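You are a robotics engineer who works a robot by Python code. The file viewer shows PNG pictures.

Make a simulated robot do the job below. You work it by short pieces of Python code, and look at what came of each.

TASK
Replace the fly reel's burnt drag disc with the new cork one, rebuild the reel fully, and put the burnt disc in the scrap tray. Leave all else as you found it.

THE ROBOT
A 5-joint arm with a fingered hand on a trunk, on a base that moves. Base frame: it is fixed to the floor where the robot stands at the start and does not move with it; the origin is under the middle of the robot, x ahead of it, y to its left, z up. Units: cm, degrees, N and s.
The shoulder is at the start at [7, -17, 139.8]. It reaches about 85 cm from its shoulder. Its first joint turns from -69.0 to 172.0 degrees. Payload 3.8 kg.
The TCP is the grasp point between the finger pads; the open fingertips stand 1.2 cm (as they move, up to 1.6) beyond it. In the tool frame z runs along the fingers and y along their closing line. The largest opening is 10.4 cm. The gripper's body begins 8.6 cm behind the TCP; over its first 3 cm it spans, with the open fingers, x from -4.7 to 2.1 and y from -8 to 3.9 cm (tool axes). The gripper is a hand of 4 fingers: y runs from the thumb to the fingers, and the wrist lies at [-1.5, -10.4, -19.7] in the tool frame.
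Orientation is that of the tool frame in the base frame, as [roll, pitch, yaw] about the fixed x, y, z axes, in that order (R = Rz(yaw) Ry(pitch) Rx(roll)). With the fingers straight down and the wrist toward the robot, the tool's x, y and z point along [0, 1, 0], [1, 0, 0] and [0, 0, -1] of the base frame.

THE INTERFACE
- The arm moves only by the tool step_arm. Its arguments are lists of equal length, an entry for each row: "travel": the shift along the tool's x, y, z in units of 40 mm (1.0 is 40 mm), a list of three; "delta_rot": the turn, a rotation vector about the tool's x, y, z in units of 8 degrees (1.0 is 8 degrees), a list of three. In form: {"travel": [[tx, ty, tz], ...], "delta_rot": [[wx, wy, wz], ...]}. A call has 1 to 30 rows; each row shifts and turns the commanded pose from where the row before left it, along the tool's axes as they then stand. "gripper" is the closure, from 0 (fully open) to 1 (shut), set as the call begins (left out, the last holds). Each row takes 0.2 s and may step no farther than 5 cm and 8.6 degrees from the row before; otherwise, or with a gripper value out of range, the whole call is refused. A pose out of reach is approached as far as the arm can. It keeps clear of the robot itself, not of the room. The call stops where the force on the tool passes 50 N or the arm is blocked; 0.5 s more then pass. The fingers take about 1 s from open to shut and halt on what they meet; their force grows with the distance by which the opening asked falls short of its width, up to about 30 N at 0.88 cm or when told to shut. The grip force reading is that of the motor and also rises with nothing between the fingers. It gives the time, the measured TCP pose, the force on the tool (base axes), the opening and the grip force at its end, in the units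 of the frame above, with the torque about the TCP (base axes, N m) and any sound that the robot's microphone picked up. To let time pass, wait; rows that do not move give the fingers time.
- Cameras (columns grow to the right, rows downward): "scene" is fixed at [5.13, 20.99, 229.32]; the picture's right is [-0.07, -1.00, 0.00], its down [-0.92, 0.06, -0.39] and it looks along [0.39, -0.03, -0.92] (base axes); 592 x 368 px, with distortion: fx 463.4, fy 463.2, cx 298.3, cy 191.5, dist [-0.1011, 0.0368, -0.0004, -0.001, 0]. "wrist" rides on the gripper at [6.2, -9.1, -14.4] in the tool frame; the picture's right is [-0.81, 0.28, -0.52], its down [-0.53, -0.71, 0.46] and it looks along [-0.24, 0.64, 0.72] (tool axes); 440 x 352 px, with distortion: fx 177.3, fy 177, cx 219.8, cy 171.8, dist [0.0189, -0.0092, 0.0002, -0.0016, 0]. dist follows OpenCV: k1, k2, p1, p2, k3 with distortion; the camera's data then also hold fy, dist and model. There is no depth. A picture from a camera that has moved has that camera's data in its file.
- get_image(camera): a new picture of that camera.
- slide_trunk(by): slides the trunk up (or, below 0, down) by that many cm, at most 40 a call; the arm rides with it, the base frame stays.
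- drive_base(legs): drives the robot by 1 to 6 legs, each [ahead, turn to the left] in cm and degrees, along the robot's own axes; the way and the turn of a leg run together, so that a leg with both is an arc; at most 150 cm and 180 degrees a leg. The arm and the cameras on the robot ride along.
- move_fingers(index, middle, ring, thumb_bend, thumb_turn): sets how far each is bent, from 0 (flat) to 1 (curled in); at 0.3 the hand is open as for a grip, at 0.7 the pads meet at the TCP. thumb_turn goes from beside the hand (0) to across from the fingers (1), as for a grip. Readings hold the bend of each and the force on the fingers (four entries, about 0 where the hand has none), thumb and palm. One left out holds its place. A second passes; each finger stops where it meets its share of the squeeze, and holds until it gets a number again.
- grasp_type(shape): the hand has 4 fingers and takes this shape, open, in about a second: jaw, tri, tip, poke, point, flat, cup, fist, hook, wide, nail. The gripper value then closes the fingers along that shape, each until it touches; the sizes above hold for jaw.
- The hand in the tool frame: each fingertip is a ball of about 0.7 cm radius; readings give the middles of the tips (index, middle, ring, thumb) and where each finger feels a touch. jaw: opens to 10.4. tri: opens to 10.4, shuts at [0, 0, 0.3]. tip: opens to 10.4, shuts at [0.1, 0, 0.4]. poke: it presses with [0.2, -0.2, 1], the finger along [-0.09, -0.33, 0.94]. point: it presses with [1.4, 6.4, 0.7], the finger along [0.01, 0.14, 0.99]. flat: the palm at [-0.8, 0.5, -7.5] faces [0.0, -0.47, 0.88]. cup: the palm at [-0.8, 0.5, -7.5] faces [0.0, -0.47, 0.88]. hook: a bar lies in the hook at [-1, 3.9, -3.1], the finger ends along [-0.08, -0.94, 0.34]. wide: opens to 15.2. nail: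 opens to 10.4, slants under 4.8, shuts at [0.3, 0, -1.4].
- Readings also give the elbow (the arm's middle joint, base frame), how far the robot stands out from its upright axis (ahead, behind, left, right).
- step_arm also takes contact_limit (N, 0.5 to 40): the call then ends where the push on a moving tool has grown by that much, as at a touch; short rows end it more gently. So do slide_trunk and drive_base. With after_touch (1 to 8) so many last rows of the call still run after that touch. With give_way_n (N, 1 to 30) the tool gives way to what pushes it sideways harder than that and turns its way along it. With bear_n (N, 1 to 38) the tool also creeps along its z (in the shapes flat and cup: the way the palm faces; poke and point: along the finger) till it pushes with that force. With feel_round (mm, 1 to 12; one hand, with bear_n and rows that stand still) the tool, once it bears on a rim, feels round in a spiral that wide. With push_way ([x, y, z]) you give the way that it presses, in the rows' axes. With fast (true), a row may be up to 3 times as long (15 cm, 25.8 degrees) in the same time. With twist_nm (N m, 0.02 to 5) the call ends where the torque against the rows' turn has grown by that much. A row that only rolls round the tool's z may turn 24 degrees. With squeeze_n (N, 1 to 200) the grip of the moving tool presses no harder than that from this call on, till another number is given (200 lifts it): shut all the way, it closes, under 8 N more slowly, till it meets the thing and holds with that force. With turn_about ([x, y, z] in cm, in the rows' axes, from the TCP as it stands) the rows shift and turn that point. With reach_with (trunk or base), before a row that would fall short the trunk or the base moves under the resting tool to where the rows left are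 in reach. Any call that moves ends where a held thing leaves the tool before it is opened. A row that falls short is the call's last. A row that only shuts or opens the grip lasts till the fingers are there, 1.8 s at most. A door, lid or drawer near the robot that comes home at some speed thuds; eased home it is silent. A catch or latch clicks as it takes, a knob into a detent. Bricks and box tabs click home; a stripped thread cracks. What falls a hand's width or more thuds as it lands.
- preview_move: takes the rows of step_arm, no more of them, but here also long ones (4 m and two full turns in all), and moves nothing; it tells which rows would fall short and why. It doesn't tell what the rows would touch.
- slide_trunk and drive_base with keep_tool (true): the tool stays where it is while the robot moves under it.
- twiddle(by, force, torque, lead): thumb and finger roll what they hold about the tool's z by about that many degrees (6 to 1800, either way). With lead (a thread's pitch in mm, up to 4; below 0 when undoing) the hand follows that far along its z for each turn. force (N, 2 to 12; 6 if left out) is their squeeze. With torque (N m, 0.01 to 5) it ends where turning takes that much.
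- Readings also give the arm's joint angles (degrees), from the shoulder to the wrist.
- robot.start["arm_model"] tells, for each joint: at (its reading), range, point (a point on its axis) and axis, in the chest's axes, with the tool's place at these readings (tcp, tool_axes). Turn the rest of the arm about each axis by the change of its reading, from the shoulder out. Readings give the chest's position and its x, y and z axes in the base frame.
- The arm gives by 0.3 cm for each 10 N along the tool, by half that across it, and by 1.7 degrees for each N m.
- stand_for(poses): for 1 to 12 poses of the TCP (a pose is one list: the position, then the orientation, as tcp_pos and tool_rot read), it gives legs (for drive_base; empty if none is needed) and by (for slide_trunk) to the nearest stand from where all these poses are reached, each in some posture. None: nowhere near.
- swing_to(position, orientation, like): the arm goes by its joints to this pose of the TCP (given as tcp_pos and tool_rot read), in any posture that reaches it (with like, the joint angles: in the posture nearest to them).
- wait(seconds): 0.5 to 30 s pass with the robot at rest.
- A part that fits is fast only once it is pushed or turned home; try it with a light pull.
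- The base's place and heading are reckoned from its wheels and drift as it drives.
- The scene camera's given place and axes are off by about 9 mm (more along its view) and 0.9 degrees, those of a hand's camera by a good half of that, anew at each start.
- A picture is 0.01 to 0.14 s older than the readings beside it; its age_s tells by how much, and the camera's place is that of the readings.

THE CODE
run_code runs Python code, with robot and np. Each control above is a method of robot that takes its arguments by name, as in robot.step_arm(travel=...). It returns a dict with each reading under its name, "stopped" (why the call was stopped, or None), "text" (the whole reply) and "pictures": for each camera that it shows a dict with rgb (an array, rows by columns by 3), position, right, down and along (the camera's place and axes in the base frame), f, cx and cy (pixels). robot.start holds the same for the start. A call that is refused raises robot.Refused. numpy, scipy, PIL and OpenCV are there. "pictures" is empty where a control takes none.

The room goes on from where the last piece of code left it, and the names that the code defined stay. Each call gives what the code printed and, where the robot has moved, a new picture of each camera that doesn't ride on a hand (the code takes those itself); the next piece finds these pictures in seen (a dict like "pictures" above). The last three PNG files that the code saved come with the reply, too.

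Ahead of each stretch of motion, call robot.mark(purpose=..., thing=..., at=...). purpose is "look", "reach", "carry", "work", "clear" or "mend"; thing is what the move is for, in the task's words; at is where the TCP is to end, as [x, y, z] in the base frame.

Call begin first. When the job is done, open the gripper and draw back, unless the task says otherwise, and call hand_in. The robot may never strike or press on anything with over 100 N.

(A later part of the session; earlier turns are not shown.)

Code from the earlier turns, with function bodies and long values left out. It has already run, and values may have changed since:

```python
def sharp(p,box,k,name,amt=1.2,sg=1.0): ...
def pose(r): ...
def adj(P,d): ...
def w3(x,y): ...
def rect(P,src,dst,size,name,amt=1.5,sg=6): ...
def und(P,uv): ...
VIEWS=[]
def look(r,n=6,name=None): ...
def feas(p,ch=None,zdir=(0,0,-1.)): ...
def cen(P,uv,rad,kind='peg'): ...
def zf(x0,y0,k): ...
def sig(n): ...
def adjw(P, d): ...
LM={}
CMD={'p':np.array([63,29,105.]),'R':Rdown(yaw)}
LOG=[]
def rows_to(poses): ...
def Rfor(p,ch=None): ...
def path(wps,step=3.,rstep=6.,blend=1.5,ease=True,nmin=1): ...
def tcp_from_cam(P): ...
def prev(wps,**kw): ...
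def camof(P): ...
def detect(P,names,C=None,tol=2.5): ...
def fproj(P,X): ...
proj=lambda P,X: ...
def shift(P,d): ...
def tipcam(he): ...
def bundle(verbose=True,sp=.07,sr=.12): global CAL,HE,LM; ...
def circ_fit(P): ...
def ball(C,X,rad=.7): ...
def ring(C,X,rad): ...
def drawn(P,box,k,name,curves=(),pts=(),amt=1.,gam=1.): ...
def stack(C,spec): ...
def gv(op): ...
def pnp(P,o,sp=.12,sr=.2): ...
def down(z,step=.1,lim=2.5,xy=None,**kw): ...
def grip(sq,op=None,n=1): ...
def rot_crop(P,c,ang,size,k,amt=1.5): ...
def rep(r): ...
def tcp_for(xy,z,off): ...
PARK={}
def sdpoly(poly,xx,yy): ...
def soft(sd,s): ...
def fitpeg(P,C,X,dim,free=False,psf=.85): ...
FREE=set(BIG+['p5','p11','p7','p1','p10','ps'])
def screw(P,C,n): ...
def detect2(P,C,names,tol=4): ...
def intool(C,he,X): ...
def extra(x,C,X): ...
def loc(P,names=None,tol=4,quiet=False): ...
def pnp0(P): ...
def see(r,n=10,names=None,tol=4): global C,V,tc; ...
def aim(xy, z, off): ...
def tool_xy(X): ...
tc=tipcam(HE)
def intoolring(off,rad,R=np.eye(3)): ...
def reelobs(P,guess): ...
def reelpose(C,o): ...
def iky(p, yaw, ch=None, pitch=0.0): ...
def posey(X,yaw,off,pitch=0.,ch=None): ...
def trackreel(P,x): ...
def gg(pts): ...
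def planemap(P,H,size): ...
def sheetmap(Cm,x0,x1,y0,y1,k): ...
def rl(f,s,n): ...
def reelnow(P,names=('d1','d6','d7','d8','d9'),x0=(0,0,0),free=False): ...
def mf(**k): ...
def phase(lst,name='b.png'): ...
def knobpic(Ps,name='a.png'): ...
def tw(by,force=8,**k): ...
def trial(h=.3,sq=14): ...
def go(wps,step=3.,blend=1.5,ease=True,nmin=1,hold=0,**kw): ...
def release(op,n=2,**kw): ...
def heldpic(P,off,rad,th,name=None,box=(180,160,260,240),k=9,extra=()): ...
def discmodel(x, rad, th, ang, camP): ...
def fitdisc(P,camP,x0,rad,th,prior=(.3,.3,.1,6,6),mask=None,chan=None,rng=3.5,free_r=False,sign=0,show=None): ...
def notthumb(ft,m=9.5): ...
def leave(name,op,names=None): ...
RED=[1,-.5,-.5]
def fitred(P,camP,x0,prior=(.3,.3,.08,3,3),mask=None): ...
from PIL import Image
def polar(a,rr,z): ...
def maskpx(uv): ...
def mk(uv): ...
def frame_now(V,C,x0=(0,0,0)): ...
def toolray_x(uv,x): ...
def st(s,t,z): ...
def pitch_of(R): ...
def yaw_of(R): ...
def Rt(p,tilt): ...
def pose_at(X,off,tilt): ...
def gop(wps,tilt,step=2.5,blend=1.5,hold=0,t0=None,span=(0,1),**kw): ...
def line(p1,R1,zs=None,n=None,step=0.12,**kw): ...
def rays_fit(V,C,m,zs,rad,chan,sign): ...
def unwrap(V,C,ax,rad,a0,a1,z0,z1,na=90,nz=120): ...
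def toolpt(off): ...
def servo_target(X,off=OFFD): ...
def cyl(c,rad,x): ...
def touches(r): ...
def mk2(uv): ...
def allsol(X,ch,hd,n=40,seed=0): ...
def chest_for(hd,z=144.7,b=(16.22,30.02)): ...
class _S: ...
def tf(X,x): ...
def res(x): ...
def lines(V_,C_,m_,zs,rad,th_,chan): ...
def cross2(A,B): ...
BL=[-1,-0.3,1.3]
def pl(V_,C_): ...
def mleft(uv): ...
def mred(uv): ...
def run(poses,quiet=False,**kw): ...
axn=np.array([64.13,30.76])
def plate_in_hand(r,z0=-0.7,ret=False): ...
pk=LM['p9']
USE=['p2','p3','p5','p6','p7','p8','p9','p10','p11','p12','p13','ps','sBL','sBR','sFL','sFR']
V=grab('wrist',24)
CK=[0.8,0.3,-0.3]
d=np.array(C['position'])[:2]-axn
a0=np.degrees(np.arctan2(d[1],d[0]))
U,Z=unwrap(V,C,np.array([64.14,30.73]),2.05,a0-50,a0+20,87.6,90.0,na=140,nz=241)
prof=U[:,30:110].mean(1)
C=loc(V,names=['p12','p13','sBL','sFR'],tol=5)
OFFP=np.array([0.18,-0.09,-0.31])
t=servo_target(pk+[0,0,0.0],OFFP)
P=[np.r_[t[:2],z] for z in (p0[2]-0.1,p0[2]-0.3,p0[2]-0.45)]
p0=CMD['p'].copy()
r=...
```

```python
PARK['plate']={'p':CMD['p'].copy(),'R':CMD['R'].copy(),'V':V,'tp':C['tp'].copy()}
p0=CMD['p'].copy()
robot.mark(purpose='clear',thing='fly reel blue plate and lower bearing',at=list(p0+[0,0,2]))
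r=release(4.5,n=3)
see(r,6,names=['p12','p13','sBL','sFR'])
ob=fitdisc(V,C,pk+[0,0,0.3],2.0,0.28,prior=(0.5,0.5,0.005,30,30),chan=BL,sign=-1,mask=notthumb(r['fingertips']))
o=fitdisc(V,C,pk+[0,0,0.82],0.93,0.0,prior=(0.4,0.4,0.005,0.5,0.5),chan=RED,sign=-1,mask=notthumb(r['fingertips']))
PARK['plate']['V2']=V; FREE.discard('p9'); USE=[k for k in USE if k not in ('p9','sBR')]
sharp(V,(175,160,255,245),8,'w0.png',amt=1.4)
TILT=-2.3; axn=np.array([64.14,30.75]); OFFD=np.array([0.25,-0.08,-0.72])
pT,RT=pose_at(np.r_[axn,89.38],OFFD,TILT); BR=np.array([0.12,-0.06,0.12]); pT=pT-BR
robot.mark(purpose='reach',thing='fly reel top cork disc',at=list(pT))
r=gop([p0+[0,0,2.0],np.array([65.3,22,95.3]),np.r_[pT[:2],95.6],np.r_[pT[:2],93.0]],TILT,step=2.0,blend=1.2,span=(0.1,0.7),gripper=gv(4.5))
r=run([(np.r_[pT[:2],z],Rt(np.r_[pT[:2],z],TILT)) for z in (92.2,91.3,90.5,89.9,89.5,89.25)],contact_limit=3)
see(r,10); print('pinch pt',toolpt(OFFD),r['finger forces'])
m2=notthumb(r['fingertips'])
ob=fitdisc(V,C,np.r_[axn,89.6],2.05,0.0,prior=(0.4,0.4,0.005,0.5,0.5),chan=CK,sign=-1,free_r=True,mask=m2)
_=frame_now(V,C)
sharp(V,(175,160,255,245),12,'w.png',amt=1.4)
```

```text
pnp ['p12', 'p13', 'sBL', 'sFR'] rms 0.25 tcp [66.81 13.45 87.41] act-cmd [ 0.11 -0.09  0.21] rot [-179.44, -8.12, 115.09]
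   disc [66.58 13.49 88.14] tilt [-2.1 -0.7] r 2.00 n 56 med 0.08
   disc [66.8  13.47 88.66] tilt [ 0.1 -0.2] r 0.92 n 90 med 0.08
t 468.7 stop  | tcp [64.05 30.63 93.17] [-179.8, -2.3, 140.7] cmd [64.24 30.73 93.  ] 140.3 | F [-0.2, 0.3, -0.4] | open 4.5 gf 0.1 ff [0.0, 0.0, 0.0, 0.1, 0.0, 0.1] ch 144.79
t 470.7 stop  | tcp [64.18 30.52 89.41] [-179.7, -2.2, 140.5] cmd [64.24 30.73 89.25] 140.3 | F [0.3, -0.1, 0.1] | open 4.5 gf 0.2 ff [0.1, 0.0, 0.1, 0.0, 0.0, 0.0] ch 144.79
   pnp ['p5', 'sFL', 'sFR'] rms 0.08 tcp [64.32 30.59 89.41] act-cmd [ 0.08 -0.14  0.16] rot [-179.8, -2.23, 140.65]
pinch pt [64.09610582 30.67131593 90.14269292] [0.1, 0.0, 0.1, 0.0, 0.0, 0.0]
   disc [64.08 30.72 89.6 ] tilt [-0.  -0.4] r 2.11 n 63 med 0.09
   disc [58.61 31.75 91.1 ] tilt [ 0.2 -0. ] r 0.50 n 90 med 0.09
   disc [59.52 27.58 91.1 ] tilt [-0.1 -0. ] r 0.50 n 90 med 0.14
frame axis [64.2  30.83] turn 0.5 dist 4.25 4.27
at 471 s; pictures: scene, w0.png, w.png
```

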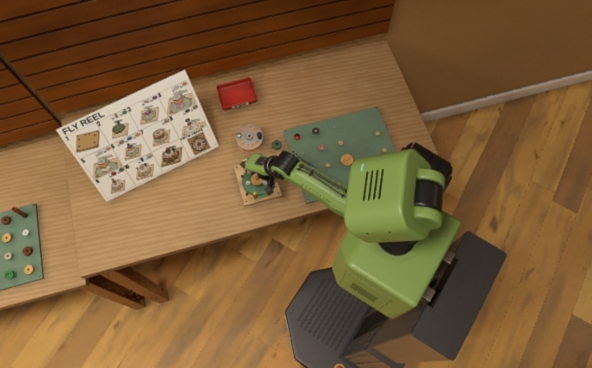

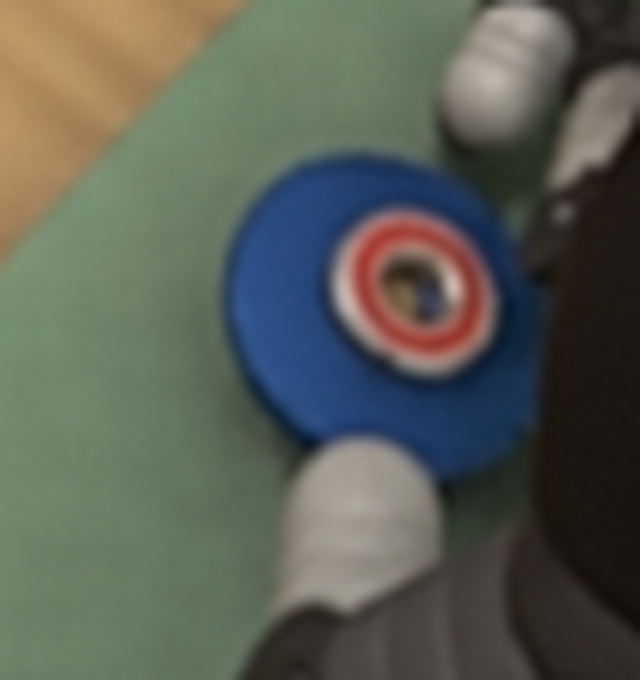

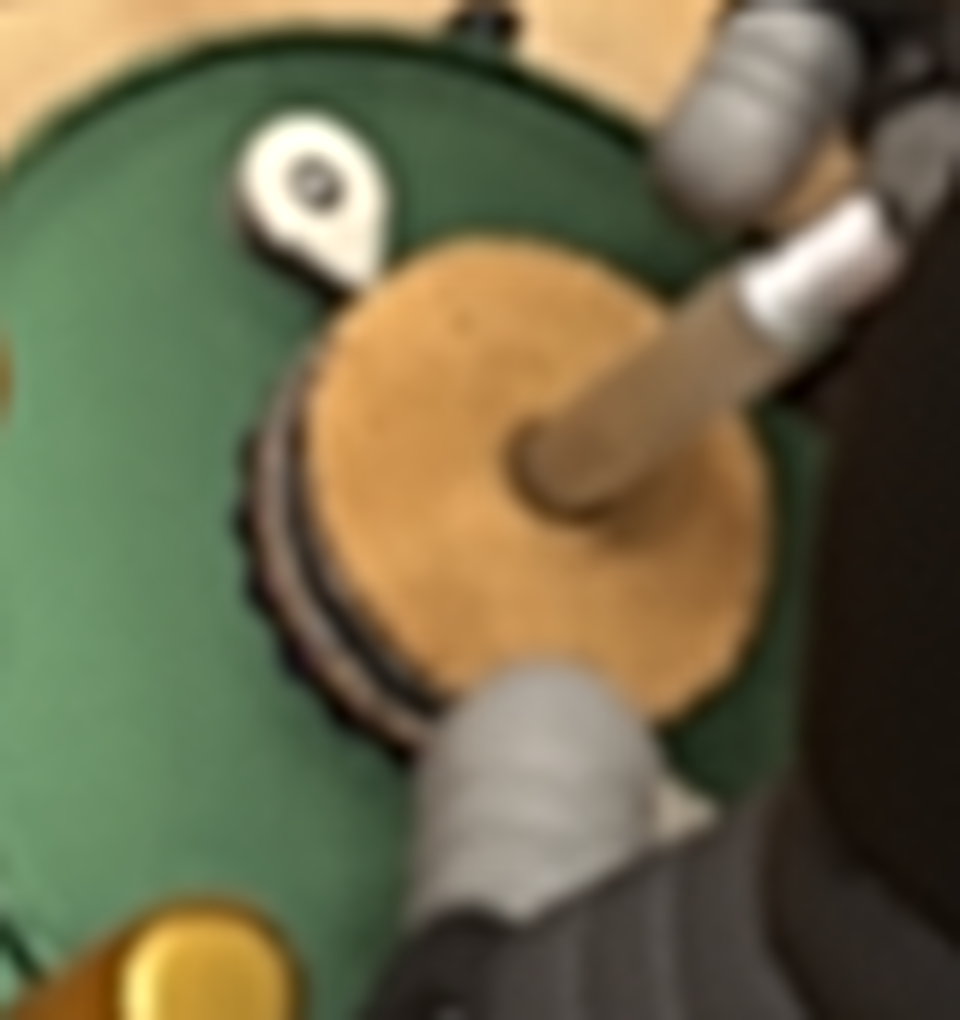

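```python
r=robot.wait(seconds=0.5); print(r['text'])
see(r)
print('OFFD at',toolpt(OFFD).round(2),'rms',C['rms'],C['n'])
sharp(V,(130,110,290,250),6,'w.png')
Image.fromarray(V['rgb']).resize((880,704),Image.LANCZOS).save('f.png')
```

```text
time: 471.2
tcp_pos: [64.18, 30.54, 89.44]
tool_rot: [-179.7, -2.2, 140.5]
contact_force: [-0.4, -0.4, 0.2]
mean force: [0.04, 0.29, 0.09]
torque: [0.02, 0.02, 0.0]
opening: 4.5
gripper_force: 0.1
shape: nail
bend: [0.61, 0.93, 0.95, 0.4, 1.0]
finger forces: [0.0, 0.1, 0.0, 0.0, 0.0, 0.0]
fingertips: [[0.11, 3.01, -1.35], [-0.85, -0.38, -4.74], [-2.6, -0.72, -5.58], [0.06, -3.04, -1.47]]
joint angles: [3.2, -0.6, 0.0, 89.0, 0.0, -55.4, 2.7]
elbow: [42.41, -1.47, 111.27]
trunk travel left (down, up): [-90.0, 4.0]
robot x, y, heading: [21.65, -0.81, 52.8]
stands out: [57.6, 27.2, 30.9, 30.9]
chest position: [21.85, -0.95, 144.79]
chest axes: [[0.605, 0.7962, 0.0], [-0.7962, 0.605, 0.0001], [0.0001, -0.0001, 1.0]]
   pnp ['p5', 'sFL', 'sFR'] rms 0.08 tcp [64.32 30.63 89.41] act-cmd [ 0.08 -0.1   0.16] rot [-179.81, -2.24, 140.67]
OFFD at [64.1  30.71 90.14] rms 0.07766084948008904 3
at 471 s; pictures: scene, w.png, f.png
```

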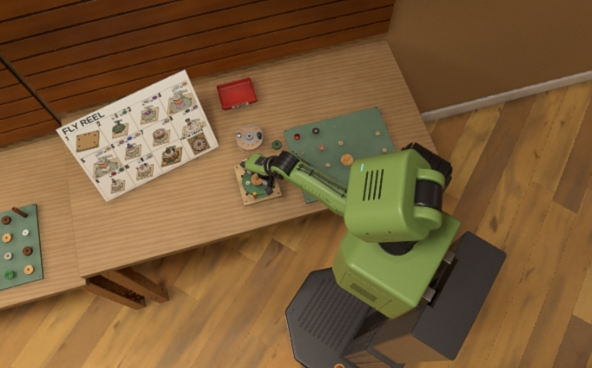

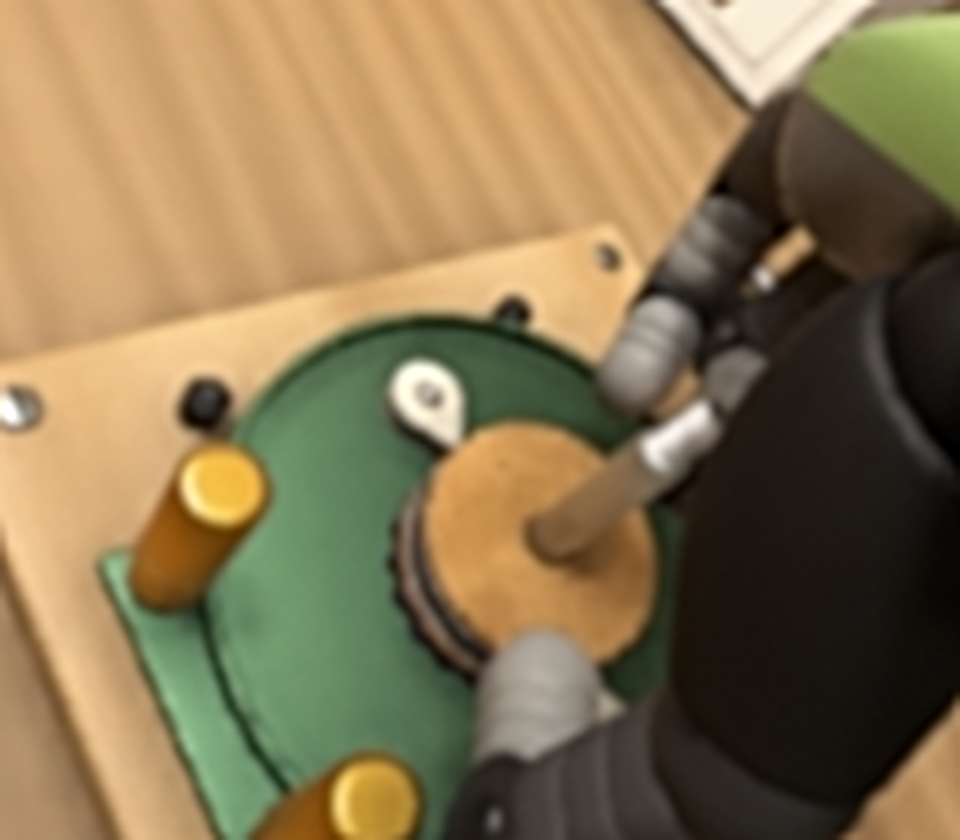

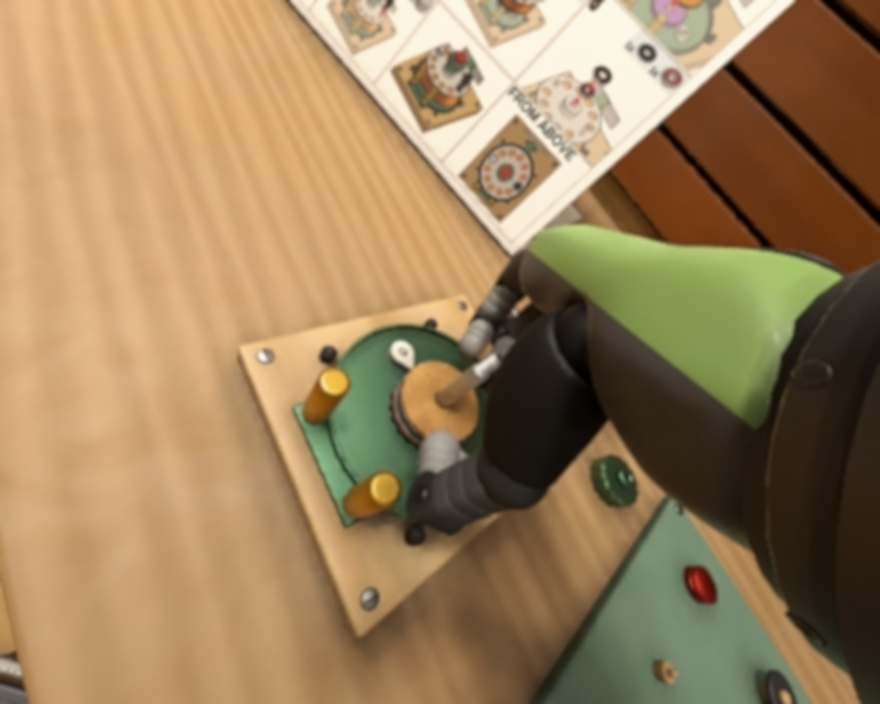

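```python
for t,p,R,r_ in LOG[-16:]:
    print(t,p.round(2),'pitch %.1f'%pitch_of(R),r_['tcp_pos'],r_.get('mean force',r_['contact_force']),'op',r_['opening'],'gf',r_['gripper_force'],r_['finger forces'],r_['fingertips'][0],r_['fingertips'][3],r_.get('touch'),r_['stopped'])
```

```text
440.8 [64.09 30.58 88.32] pitch -2.2 [64.11, 30.48, 88.08] [0.5, 0.4, -0.8] op 4.43 gf 0.0 [0.0, 0.0, 0.1, 0.0, 0.1, 0.0] [0.15, 3.03, -1.34] [0.14, -3.07, -1.39] None None
442.5 [64.09 30.58 88.32] pitch -2.2 [64.17, 30.5, 88.3] [-0.39, 0.01, 2.0] op 3.63 gf 3.6 [0.0, 0.0, 0.1, 0.1, 0.1, 0.1] [0.1, 2.47, -1.41] [0.21, -2.59, -1.5] None None
444.4 [64.07 30.58 89.33] pitch -2.5 [64.07, 30.58, 89.33] [0.06, -0.68, 0.49] op 3.28 gf 0.1 [0.1, 0.0, 0.0, 0.0, 0.0, 0.0] [0.19, 2.4, -1.39] [0.2, -2.52, -1.48] None stopped in row 6: the held thing left the tool; the commanded pose is now the measured one
445.2 [64.14 30.65 88.83] pitch -2.5 [64.1, 30.48, 89.15] [0.4, 1.3, 1.7] op 3.37 gf 0.1 [0.0, 0.0, 0.1, 0.1, 0.0, 0.1] [0.19, 2.4, -1.39] [0.2, -2.52, -1.48] None None
447.0 [64.22 30.75 88.77] pitch -2.5 [64.13, 30.61, 88.82] [0.18, 0.05, -0.2] op 4.36 gf 0.1 [0.1, 0.0, 0.1, 0.0, 0.0, 0.1] [0.14, 2.85, -1.5] [0.03, -2.88, -1.53] None None
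448.6 [64.22 30.75 88.77] pitch -2.5 [64.19, 30.73, 89.16] [0.01, -0.04, 1.19] op 3.45 gf 2.2 [2.7, 0.0, 0.0, 0.1, 3.4, 0.0] [0.13, 2.4, -1.44] [0.08, -2.64, -1.53] [[-0.1, 2.06, -0.89], None, None, [-0.09, -2.13, -0.81]] None
449.5 [64.22 30.75 88.65] pitch -2.5 [64.22, 30.71, 89.17] [-0.02, -0.74, 4.12] op 3.42 gf 5.0 [5.8, 0.0, 0.1, 0.0, 6.5, 0.0] [0.13, 2.4, -1.44] [0.14, -2.6, -1.49] [[-0.05, 1.96, -0.84], None, None, [-0.11, -2.11, -0.76]] None
450.6 [64.25 30.78 90.15] pitch -2.5 [64.22, 30.73, 90.31] [-0.4, 0.47, -0.04] op 3.28 gf 4.9 [4.7, 0.1, 0.0, 0.1, 4.3, 0.0] [0.13, 2.37, -1.27] [0.14, -2.6, -1.49] [[-0.24, 1.95, -0.76], None, None, [-0.23, -2.09, -0.74]] None
452.1 [64.25 30.78 92.15] pitch -2.2 [64.25, 30.55, 92.22] [-0.9, 0.6, -0.5] op 3.32 gf 5.5 [4.8, 0.0, 0.0, 0.0, 4.5, 0.1] [0.13, 2.37, -1.27] [0.24, -2.64, -1.37] [[-0.2, 2.05, -0.7], None, None, [-0.28, -2.1, -0.73]] None
455.3 [64.25 30.78 94.55] pitch -2.2 [64.22, 30.54, 94.7] [-0.4, 0.6, -0.7] op 3.32 gf 4.8 [4.6, 0.0, 0.0, 0.0, 4.6, 0.1] [0.13, 2.37, -1.27] [0.24, -2.64, -1.37] [[-0.21, 2.0, -0.67], None, None, [-0.21, -2.1, -0.71]] None
460.0 [66.82 13.4  88.53] pitch -8.0 [67.0, 13.25, 88.54] [-0.1, -0.1, 0.5] op 3.42 gf 4.6 [5.0, 0.0, 0.0, 0.0, 4.9, 0.0] [0.17, 2.44, -1.39] [0.19, -2.64, -1.55] [[-0.34, 2.02, -0.74], None, None, [-0.12, -2.11, -0.73]] None
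460.8 [66.74 13.5  88.08] pitch -8.0 [67.07, 13.3, 88.13] [0.7, 0.0, -0.5] op 3.39 gf 5.1 [4.9, 0.1, 0.1, 0.0, 5.0, 0.0] [0.17, 2.44, -1.39] [0.19, -2.64, -1.55] [[-0.32, 1.98, -0.81], None, None, [-0.22, -2.1, -0.69]] None
463.0 [66.7  13.53 87.2 ] pitch -8.0 [66.92, 13.4, 87.35] [0.4, 0.3, 0.0] op 3.39 gf 5.4 [4.7, 0.1, 0.0, 0.0, 4.1, 0.1] [0.17, 2.44, -1.39] [0.19, -2.64, -1.55] [[-0.24, 1.99, -0.74], None, None, [-0.21, -2.04, -0.85]] None
464.4 [66.7  13.53 87.2 ] pitch -8.0 [66.9, 13.4, 87.34] [0.15, 0.2, -0.07] op 4.5 gf 0.0 [0.0, 0.0, 0.1, 0.0, 0.0, 0.1] [0.11, 3.01, -1.35] [0.06, -3.04, -1.47] None None
468.7 [64.24 30.73 93.  ] pitch -2.3 [64.05, 30.63, 93.17] [-0.2, 0.3, -0.4] op 4.5 gf 0.1 [0.0, 0.0, 0.0, 0.1, 0.0, 0.1] [0.11, 3.01, -1.35] [0.06, -3.04, -1.47] None None
470.7 [64.24 30.73 89.25] pitch -2.3 [64.18, 30.52, 89.41] [0.3, -0.1, 0.1] op 4.5 gf 0.2 [0.1, 0.0, 0.1, 0.0, 0.0, 0.0] [0.11, 3.01, -1.35] [0.06, -3.04, -1.47] None None
at 471 s; pictures: none, as the robot has not moved
```

```python
robot.mark(purpose="reach",thing="top cork drag disc",at=[64.27,30.76,88.5])
tgt=servo_target([64.12,30.75,89.40]); print(tgt)
r=line(tgt,CMD['R'],step=0.2)
see(r)
print('OFFD at',toolpt(OFFD).round(2),'rms',C['rms'],C['n'])
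sharp(V,(150,140,270,250),8,'w.png')
```

```text
[64.20382612 30.71080411 88.45316663]
t 472.5 stop  | tcp [64.15 30.68 88.47] [-179.8, -2.2, 140.7] cmd [64.2  30.71 88.45] 140.3 | F [0.9, 0.5, 0.4] | open 4.5 gf 0.1 ff [0.1, 0.0, 0.0, 0.0, 0.0, 0.0] ch 144.79
   pnp ['p5', 'sFL', 'sFR'] rms 0.08 tcp [64.37 30.76 88.6 ] act-cmd [0.16 0.05 0.14] rot [-179.85, -2.34, 140.68]
OFFD at [64.15 30.84 89.33] rms 0.08020626910356374 3
at 472 s; pictures: scene, w.png
```

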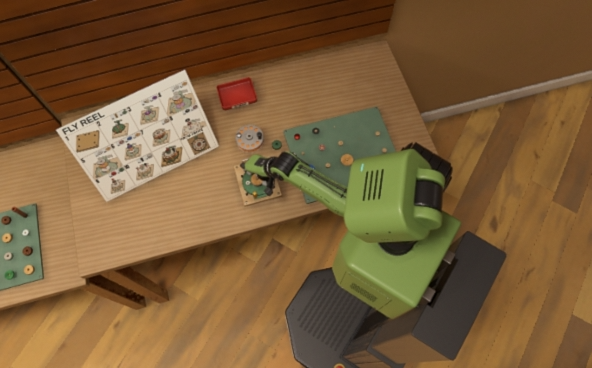

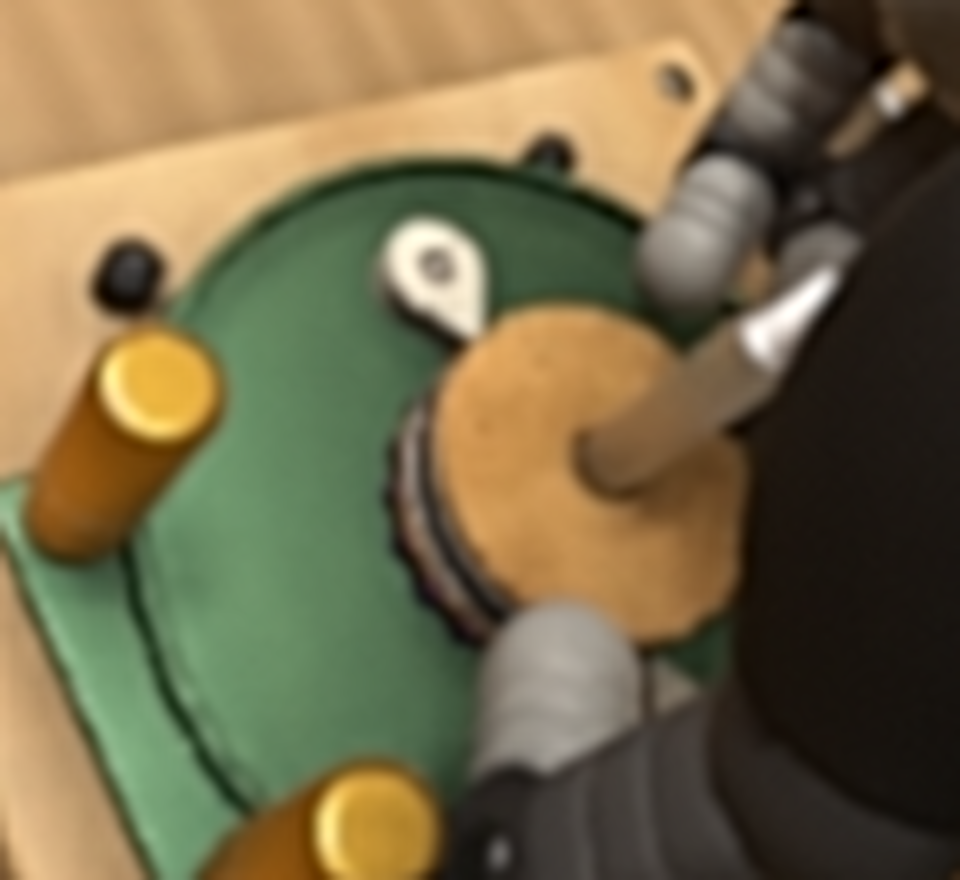

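```python
r=grip(5,3.1,n=2); print(r.get('touch'), r.get('mean force'))
see(r); touches(r)
print('OFFD at',toolpt(OFFD).round(2))
sharp(V,(150,140,270,250),8,'w.png')
```

```text
t 474.0 stop  | tcp [64.11 30.63 88.5 ] [-179.8, -2.2, 140.7] cmd [64.2  30.71 88.45] 140.3 | F [-1.6, -2.4, 1.3] | open 3.19 gf 1.7 ff [0.0, 0.2, 0.1, 0.0, 0.0, 0.1] ch 144.65
    {'mean force': [-0.03, -0.83, 1.03]}
   tips [[0.16, 2.19, -1.42], [-0.9, -0.31, -5.38], [-2.5, -0.62, -6.15], [0.18, -2.51, -1.46]]
None [-0.03, -0.83, 1.03]
   pnp ['p5', 'sFL', 'sFR'] rms 0.10 tcp [64.25 30.69 88.58] act-cmd [ 0.04 -0.02  0.13] rot [-179.82, -2.37, 140.69]
OFFD at [64.03 30.77 89.31]
at 474 s; pictures: scene, w.png
```

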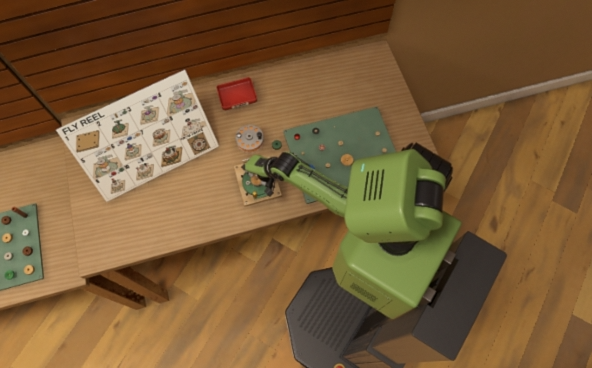

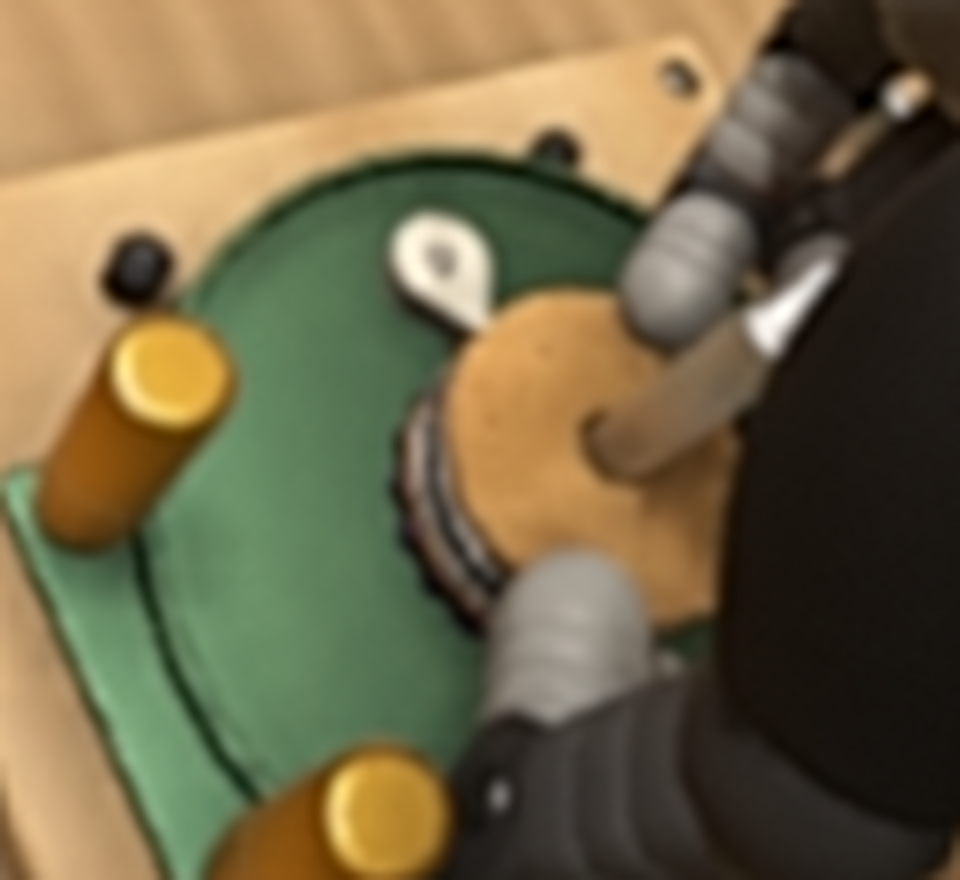

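```python
for i in range(3):
    r=robot.wait(seconds=0.5); print(r['tcp_pos'],r['mean force'],r['opening'],r['gripper_force'],r['finger forces'],r['fingertips'][0],r['fingertips'][3],r.get('touch'))
see(r)
m2=notthumb(r['fingertips'])
x=fitdisc(V,C,np.array([64.1,30.75,89.6]),2.05,0.0,prior=(0.3,0.3,0.01,1,1),chan=CK,sign=-1,free_r=True,mask=m2)
x=fitdisc(V,C,np.array([64.1,30.75,89.6]),2.05,0.0,prior=(0.3,0.3,0.3,10,10),chan=CK,sign=-1,free_r=False,mask=m2)
sharp(V,(160,160,260,240),10,'w.png')
```

```text
[64.09, 30.64, 88.5] [-0.95, -2.1, 1.14] 3.08 0.5 [0.0, 0.3, 0.0, 0.0, 0.1, 0.0] [0.23, 2.09, -1.38] [0.18, -2.51, -1.46] None
[64.09, 30.66, 88.51] [-0.77, -2.02, 1.22] 3.14 2.0 [0.1, 0.2, 0.0, 0.0, 0.1, 0.0] [0.23, 2.09, -1.38] [0.18, -2.51, -1.46] None
[64.1, 30.68, 88.52] [-1.67, -2.55, 1.66] 3.14 0.9 [0.0, 0.4, 0.1, 0.0, 0.0, 0.1] [0.23, 2.09, -1.38] [0.06, -2.52, -1.55] [None, [-0.22, 0.1, -3.31], None, None]
   pnp ['p5', 'sFL', 'sFR'] rms 0.10 tcp [64.22 30.71 88.59] act-cmd [ 0.01 -0.    0.14] rot [-179.85, -2.44, 140.71]
   disc [64.19 30.82 89.6 ] tilt [-0.4 -0.1] r 2.11 n 39 med 0.17
   disc [63.91 30.7  90.03] tilt [-2.1 -2. ] r 2.05 n 39 med 0.11
at 475 s; pictures: scene, w.png
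```

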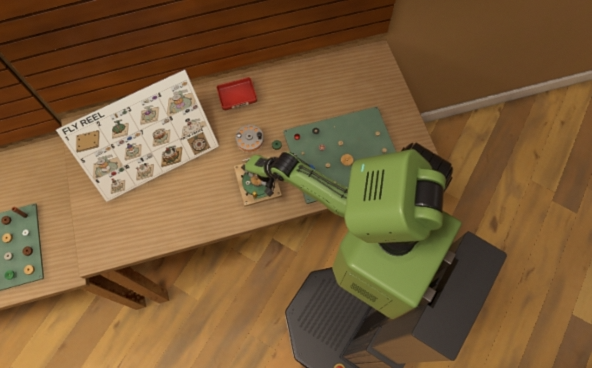

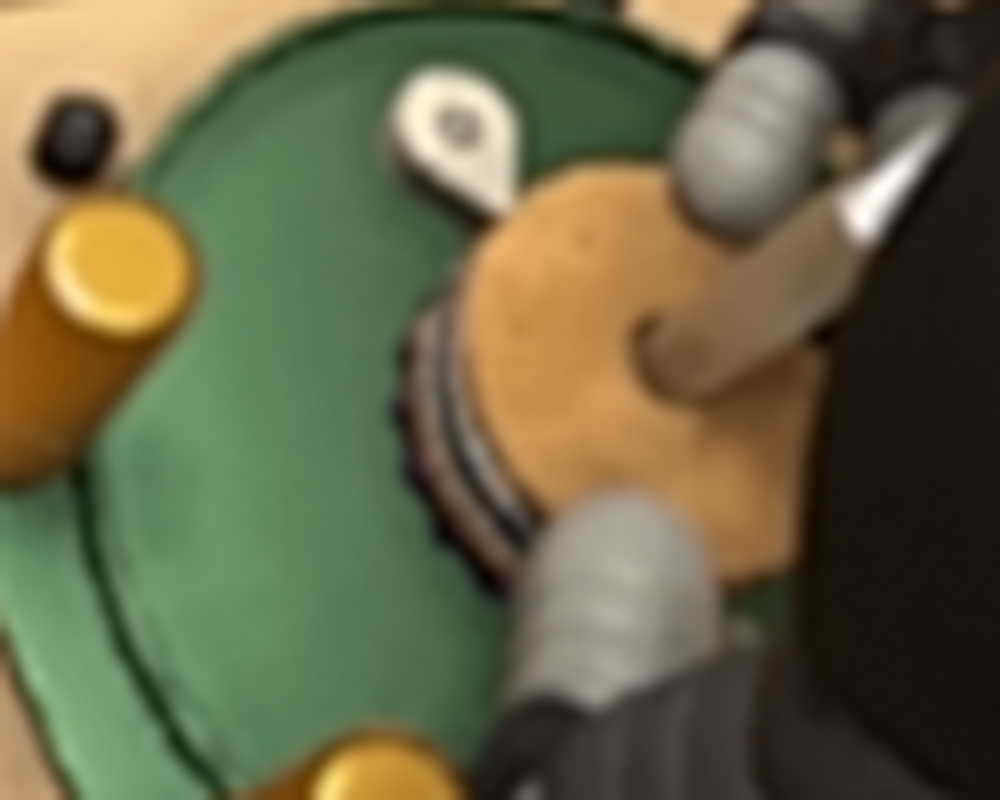

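```python
ims=[]
for Vv in VIEWS[-4:]:
    Cc=Vv['C']; rr=Vv['r']; ft=rr['fingertips']
    x=fitdisc(Vv,Cc,np.array([64.1,30.75,89.6]),2.08,0.0,prior=(0.3,0.3,0.01,1,1),chan=CK,sign=-1,mask=notthumb(ft))
    cur=[fitdisc.curve]
    print('  tool frame',(Cc['tR'].T@(x[:3]-Cc['tp'])).round(2),ft[0],ft[3])
    for i in (0,3):
        c=np.array(ft[i]); d=c-tc['position']; d/=np.linalg.norm(d); a=np.cross(d,[0,0,1]);a/=np.linalg.norm(a);b=np.cross(d,a)
        cur.append(proj(tc,[c+0.62*(np.cos(t)*a+np.sin(t)*b) for t in np.linspace(0,6.283,40)]))
    cur.append(ring(Cc,[axn[0],axn[1],89.6],0.42))
    ims.append(drawn(Vv,(185,155,260,230),8,None,cur))
Image.fromarray(np.vstack([np.hstack(ims[:2]),np.hstack(ims[2:])])).save('w.png')
```

```text
disc [64.09 30.72 89.6 ] tilt [-0.2 -2.1] r 2.08 n 62 med 0.17
  tool frame [ 0.24 -0.08 -0.18] [0.11, 3.01, -1.35] [0.06, -3.04, -1.47]
   disc [64.09 30.73 89.6 ] tilt [-0.3 -1.1] r 2.08 n 54 med 0.20
  tool frame [ 0.24 -0.2  -0.99] [0.11, 3.01, -1.35] [0.06, -3.04, -1.47]
   disc [64.15 30.82 89.6 ] tilt [ 0.3 -0.2] r 2.08 n 40 med 0.19
  tool frame [ 0.2   0.04 -1.01] [0.16, 2.19, -1.42] [0.18, -2.51, -1.46]
   disc [64.17 30.82 89.6 ] tilt [ 0.2 -0.1] r 2.08 n 40 med 0.19
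  tool frame [ 0.15  0.06 -1.  ] [0.23, 2.09, -1.38] [0.06, -2.52, -1.55]
at 475 s; pictures: w.png
```

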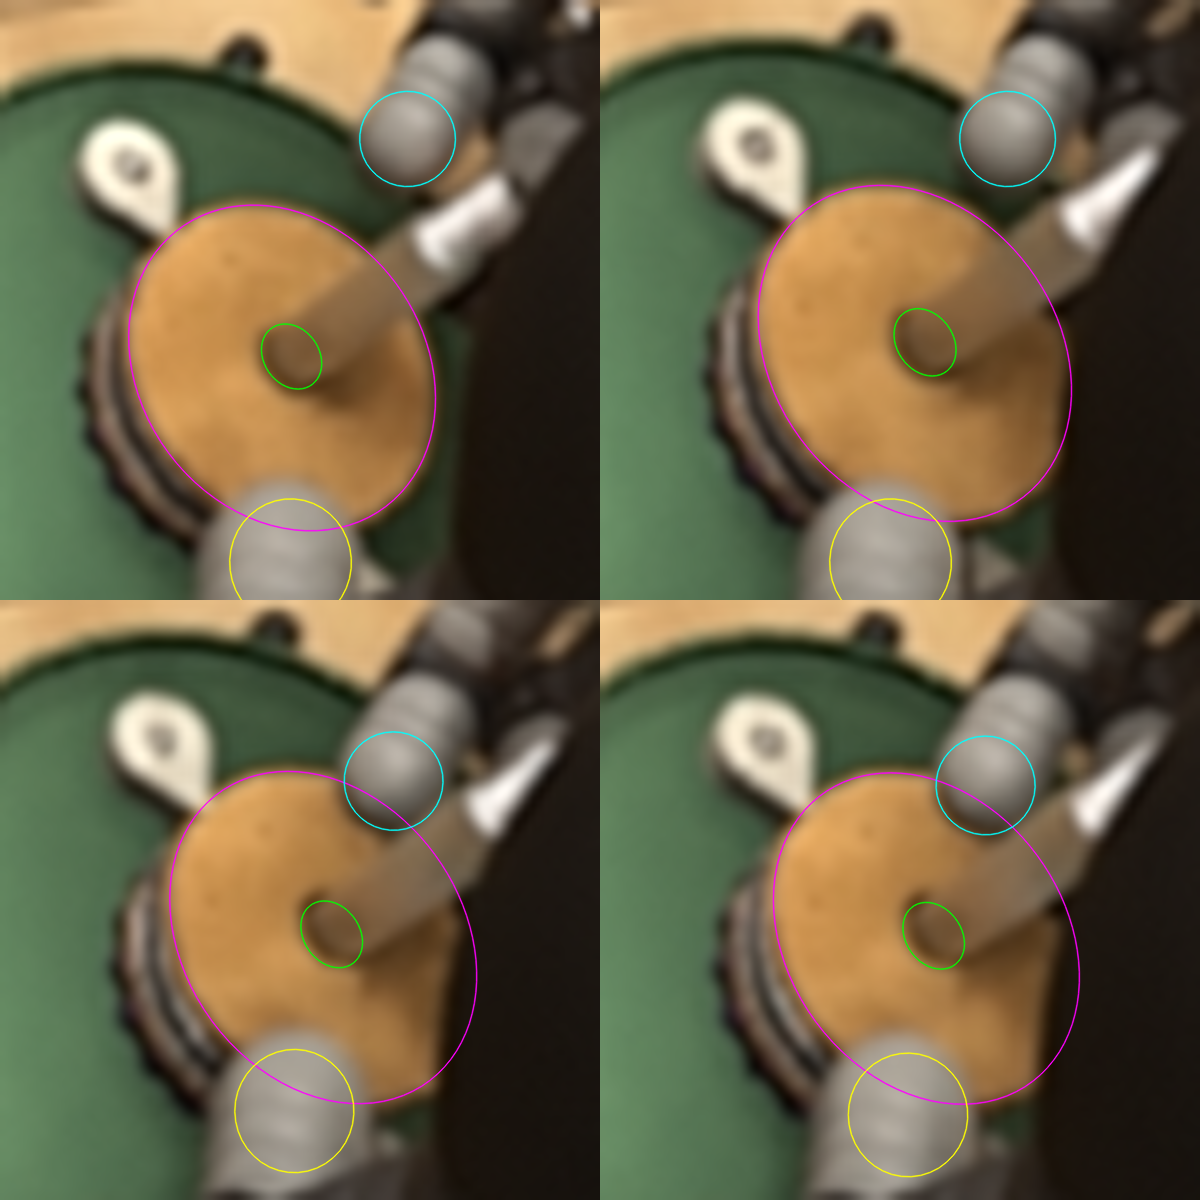

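```python
Fs=[];Ts=[]
for i in range(8):
    r=robot.wait(seconds=0.5); Fs.append(r['mean force']);Ts.append(r['torque']); print(r['contact_force'],r['mean force'],r['torque'],r['opening'],r['gripper_force'],r['finger forces'],r['fingertips'][0],r['fingertips'][3],r.get('touch'))
Rr=pose(r)[1]; F=Rr.T@np.mean(Fs,0); T=Rr.T@np.mean(Ts,0)
print('tool F',F.round(2),'T',T.round(3),'line pt cm',(np.cross(F,T)/(F@F)*100).round(2))
```

```text
[-1.0, -2.2, 1.8] [-1.28, -2.45, 2.0] [0.03, 0.0, -0.01] 3.11 1.4 [0.0, 0.2, 0.0, 0.1, 0.1, 0.1] [0.16, 2.18, -1.41] [0.24, -2.51, -1.53] None
[-1.5, -2.8, 1.0] [-1.8, -3.04, 0.7] [0.03, 0.01, -0.03] 3.12 1.0 [0.1, 0.3, 0.0, 0.1, 0.1, 0.0] [0.16, 2.18, -1.41] [0.24, -2.51, -1.53] None
[-1.5, -2.2, 1.9] [-1.25, -2.36, 1.66] [0.01, 0.05, 0.01] 3.11 0.3 [0.1, 0.2, 0.0, 0.0, 0.0, 0.1] [0.15, 2.12, -1.43] [0.24, -2.51, -1.53] None
[-2.2, -2.4, 1.4] [-1.56, -1.97, 1.29] [0.03, 0.03, 0.02] 3.18 3.9 [0.0, 0.3, 0.1, 0.0, 0.1, 0.0] [0.26, 2.25, -1.43] [0.24, -2.51, -1.53] [None, [-0.24, 0.0, -3.3], None, None]
[-2.1, -3.0, 1.8] [-1.49, -2.78, 1.18] [0.1, 0.0, -0.02] 3.18 1.2 [0.0, 0.3, 0.0, 0.1, 0.1, 0.0] [0.15, 2.14, -1.42] [0.24, -2.51, -1.53] [None, [-0.25, -0.02, -3.55], None, None]
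[-2.4, -1.8, 0.7] [-1.7, -3.01, 1.76] [0.01, 0.03, 0.0] 3.19 1.7 [0.1, 0.2, 0.0, 0.0, 0.0, 0.0] [0.15, 2.14, -1.42] [0.24, -2.51, -1.53] None
[-1.6, -2.7, 1.2] [-1.19, -2.45, 1.88] [0.04, 0.02, -0.01] 3.0 2.3 [0.1, 0.4, 0.0, 0.1, 0.0, 0.0] [0.15, 2.14, -1.42] [0.24, -2.51, -1.53] [None, [-0.15, 0.02, -3.51], None, None]
[-2.2, -2.3, 2.3] [-1.6, -3.76, 1.56] [0.0, 0.02, -0.01] 3.01 1.1 [0.0, 0.3, 0.0, 0.0, 0.0, 0.1] [0.15, 2.14, -1.42] [0.24, -2.51, -1.53] [None, [-0.23, -0.04, -3.41], None, None]
tool F [-0.52 -3.06 -1.51] T [-0.012  0.035  0.006] line pt cm [ 0.3   0.17 -0.46]
at 480 s; pictures: scene
```

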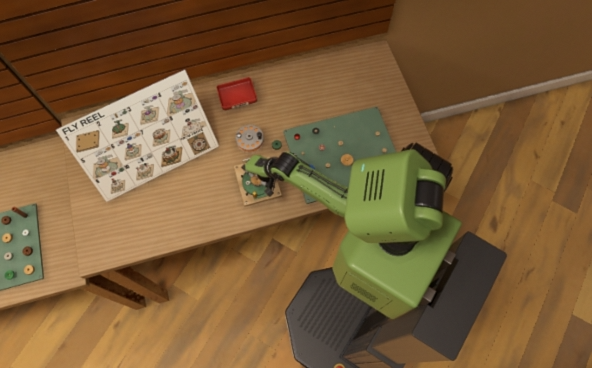

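```python
robot.mark(purpose="carry",thing="top cork drag disc",at=[64.2,30.7,89.7])
r=line(CMD['p']+[0,0,1.2],CMD['R'],step=0.2)
print(r['fingertips'],r.get('touch'))
see(r); touches(r)
sharp(V,(160,150,270,250),9,'w.png')
```

```text
t 481.5 stop  | tcp [64.12 30.62 89.69] [-179.8, -2.2, 140.6] cmd [64.2  30.71 89.65] 140.3 | F [0.1, -0.3, 0.2] | open 3.03 gf 0.5 ff [1.3, 0.0, 0.0, 0.1, 0.4, 0.0] ch 144.73
    {'touch': [[0.11, 1.89, -0.62], None, None, [0.17, -1.98, -0.78]]}
[[0.2, 1.99, -1.31], [-0.92, -0.36, -4.89], [-2.47, -0.76, -5.61], [0.24, -2.51, -1.53]] [[0.11, 1.89, -0.62], None, None, [0.17, -1.98, -0.78]]
   pnp ['p5', 'sBL', 'sFL', 'sFR'] rms 0.04 tcp [64.22 30.65 89.78] act-cmd [ 0.01 -0.06  0.13] rot [-179.82, -2.36, 140.7]
   touch world [65.35 32.17 90.4 ] r 1.86 dir 49.5
   touch world [62.86 29.21 90.57] r 2.01 dir -129.7
at 481 s; pictures: scene, w.png
```

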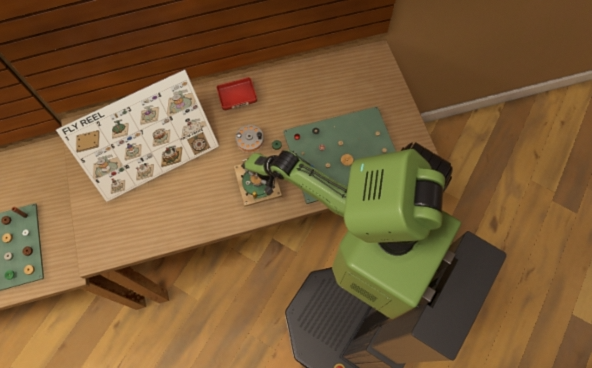

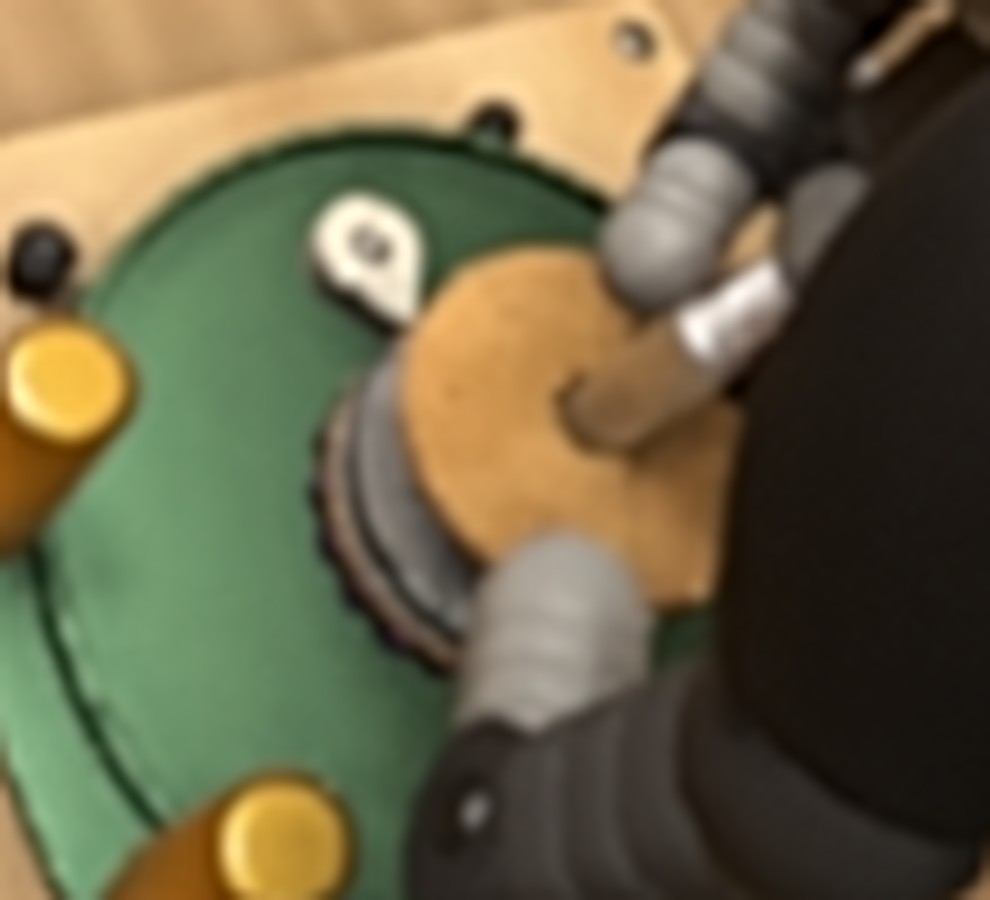

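```python
def cork_in_hand(r,z0=-0.85,rad=2.08,free=False):
    return fitdisc(V,tc,np.array([0.2,-0.05,z0,0,0]),rad,0.2,prior=(0.5,0.5,0.3 if free else 0.01,30,30),chan=CK,sign=-1,mask=notthumb(r['fingertips']))
x0=cork_in_hand(r)
for i in range(3):
    r=robot.wait(seconds=0.7); print(r['mean force'],r['opening'],r['gripper_force'],r['finger forces'],r['fingertips'][0],r['fingertips'][3],r.get('touch'))
    see(r,n=6); x=cork_in_hand(r)
drawn(V,(170,150,270,240),9,'w.png',[fitdisc.curve]);
```

```text
disc [ 0.19  0.   -0.85] tilt [ 3.  -8.4] r 2.08 n 40 med 0.09
[-0.25, -0.18, 0.12] 3.03 0.7 [1.2, 0.0, 0.1, 0.0, 0.4, 0.1] [0.2, 1.99, -1.31] [0.24, -2.51, -1.53] [[0.06, 1.93, -0.75], None, None, [0.04, -2.0, -0.78]]
   pnp ['p5', 'sBL', 'sFL', 'sFR'] rms 0.09 tcp [64.23 30.64 89.8 ] act-cmd [ 0.03 -0.07  0.15] rot [-179.81, -2.33, 140.69]
   disc [ 0.19 -0.01 -0.85] tilt [ 3.1 -7.6] r 2.08 n 39 med 0.09
[-0.03, -0.03, 0.33] 3.03 0.3 [1.3, 0.0, 0.0, 0.0, 0.4, 0.0] [0.2, 1.99, -1.31] [0.24, -2.51, -1.53] [[0.05, 1.9, -0.7], None, None, [0.11, -2.07, -0.76]]
   pnp ['p5', 'sBL', 'sFL', 'sFR'] rms 0.09 tcp [64.23 30.64 89.8 ] act-cmd [ 0.03 -0.07  0.14] rot [-179.8, -2.33, 140.7]
   disc [ 0.19 -0.   -0.85] tilt [ 2.9 -8.2] r 2.08 n 40 med 0.07
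[-0.06, 0.09, -0.03] 3.03 0.5 [1.2, 0.1, 0.1, 0.0, 0.4, 0.0] [0.2, 1.99, -1.31] [0.24, -2.51, -1.53] [[0.1, 1.83, -0.73], None, None, [0.09, -2.01, -0.74]]
   pnp ['p5', 'sBL', 'sFL', 'sFR'] rms 0.09 tcp [64.23 30.64 89.8 ] act-cmd [ 0.03 -0.07  0.15] rot [-179.81, -2.35, 140.7]
   disc [ 0.19 -0.01 -0.85] tilt [ 3.  -7.8] r 2.08 n 39 med 0.06
at 484 s; pictures: scene, w.png
```

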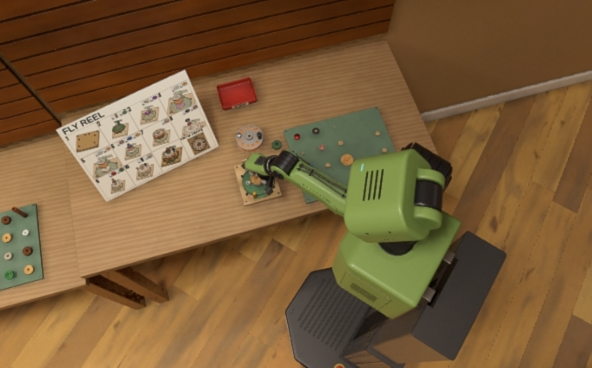

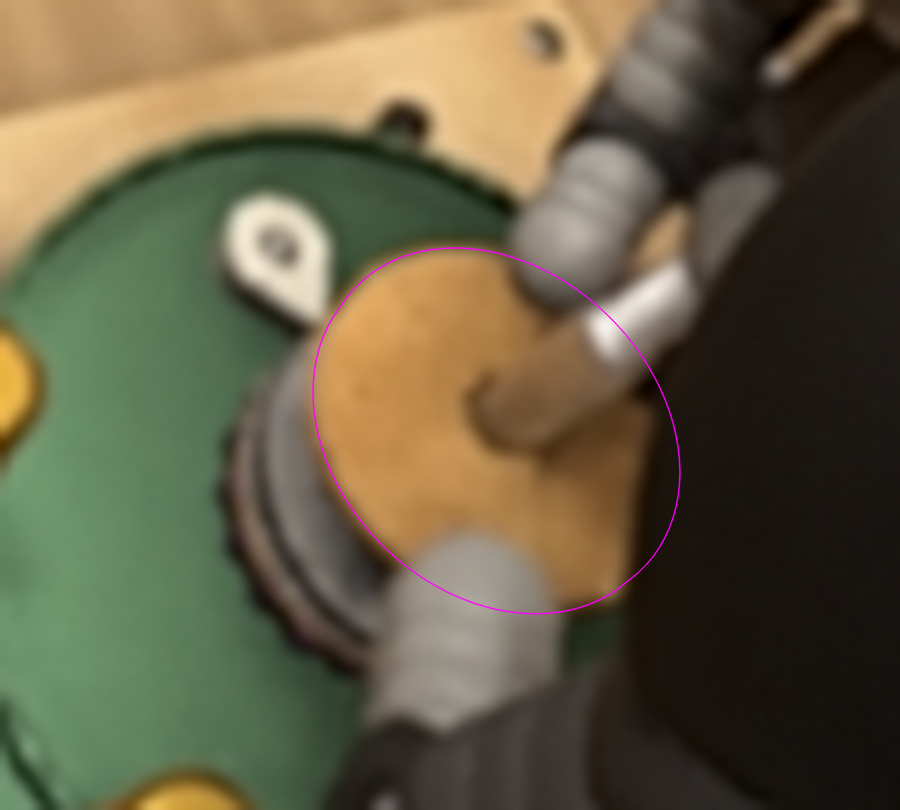

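```python
OFFC=np.array([0.17,0.0,-0.62])
pH,RH=pose_at(LM['p13']+[0,0,1.1],OFFC,-7.5); pH=pH-[0.15,-0.1,0.15]
print(pH,yaw_of(RH))
robot.mark(purpose="carry",thing="top cork drag disc",at=list(pH-[0,0,1.0]))
R0=CMD['R']
r=line([64.24,30.76,94.5],Rt([64.24,30.76,94.5],-2.3),step=0.4)
print(r['fingertips'],r.get('touch'))
see(r,n=4); x=cork_in_hand(r)
sharp(V,(160,140,270,250),8,'w.png')
```

```text
[59.96829984 12.07956439 88.1469394 ] 123.12250089872785
t 486.5 stop  | tcp [64.02 30.67 94.59] [-179.9, -2.4, 140.8] cmd [64.24 30.76 94.5 ] 140.4 | F [-0.7, 0.0, -1.1] | open 2.86 gf 0.1 ff [1.9, 0.1, 0.0, 0.0, 0.5, 0.0] ch 144.73
    {'touch': [[0.15, 1.87, -0.71], None, None, [-0.03, -1.83, -0.88]]}
[[0.2, 1.99, -1.31], [-0.92, -0.36, -4.89], [-2.47, -0.76, -5.61], [0.24, -2.38, -1.45]] [[0.15, 1.87, -0.71], None, None, [-0.03, -1.83, -0.88]]
   pnp ['p5', 'sBL', 'sFL', 'sFR'] rms 0.05 tcp [64.13 30.71 94.53] act-cmd [-0.11 -0.05  0.03] rot [-179.93, -2.41, 140.78]
   disc [ 0.21  0.19 -0.85] tilt [-0.8 -9.2] r 2.08 n 24 med 0.18
at 486 s; pictures: scene, w.png
```

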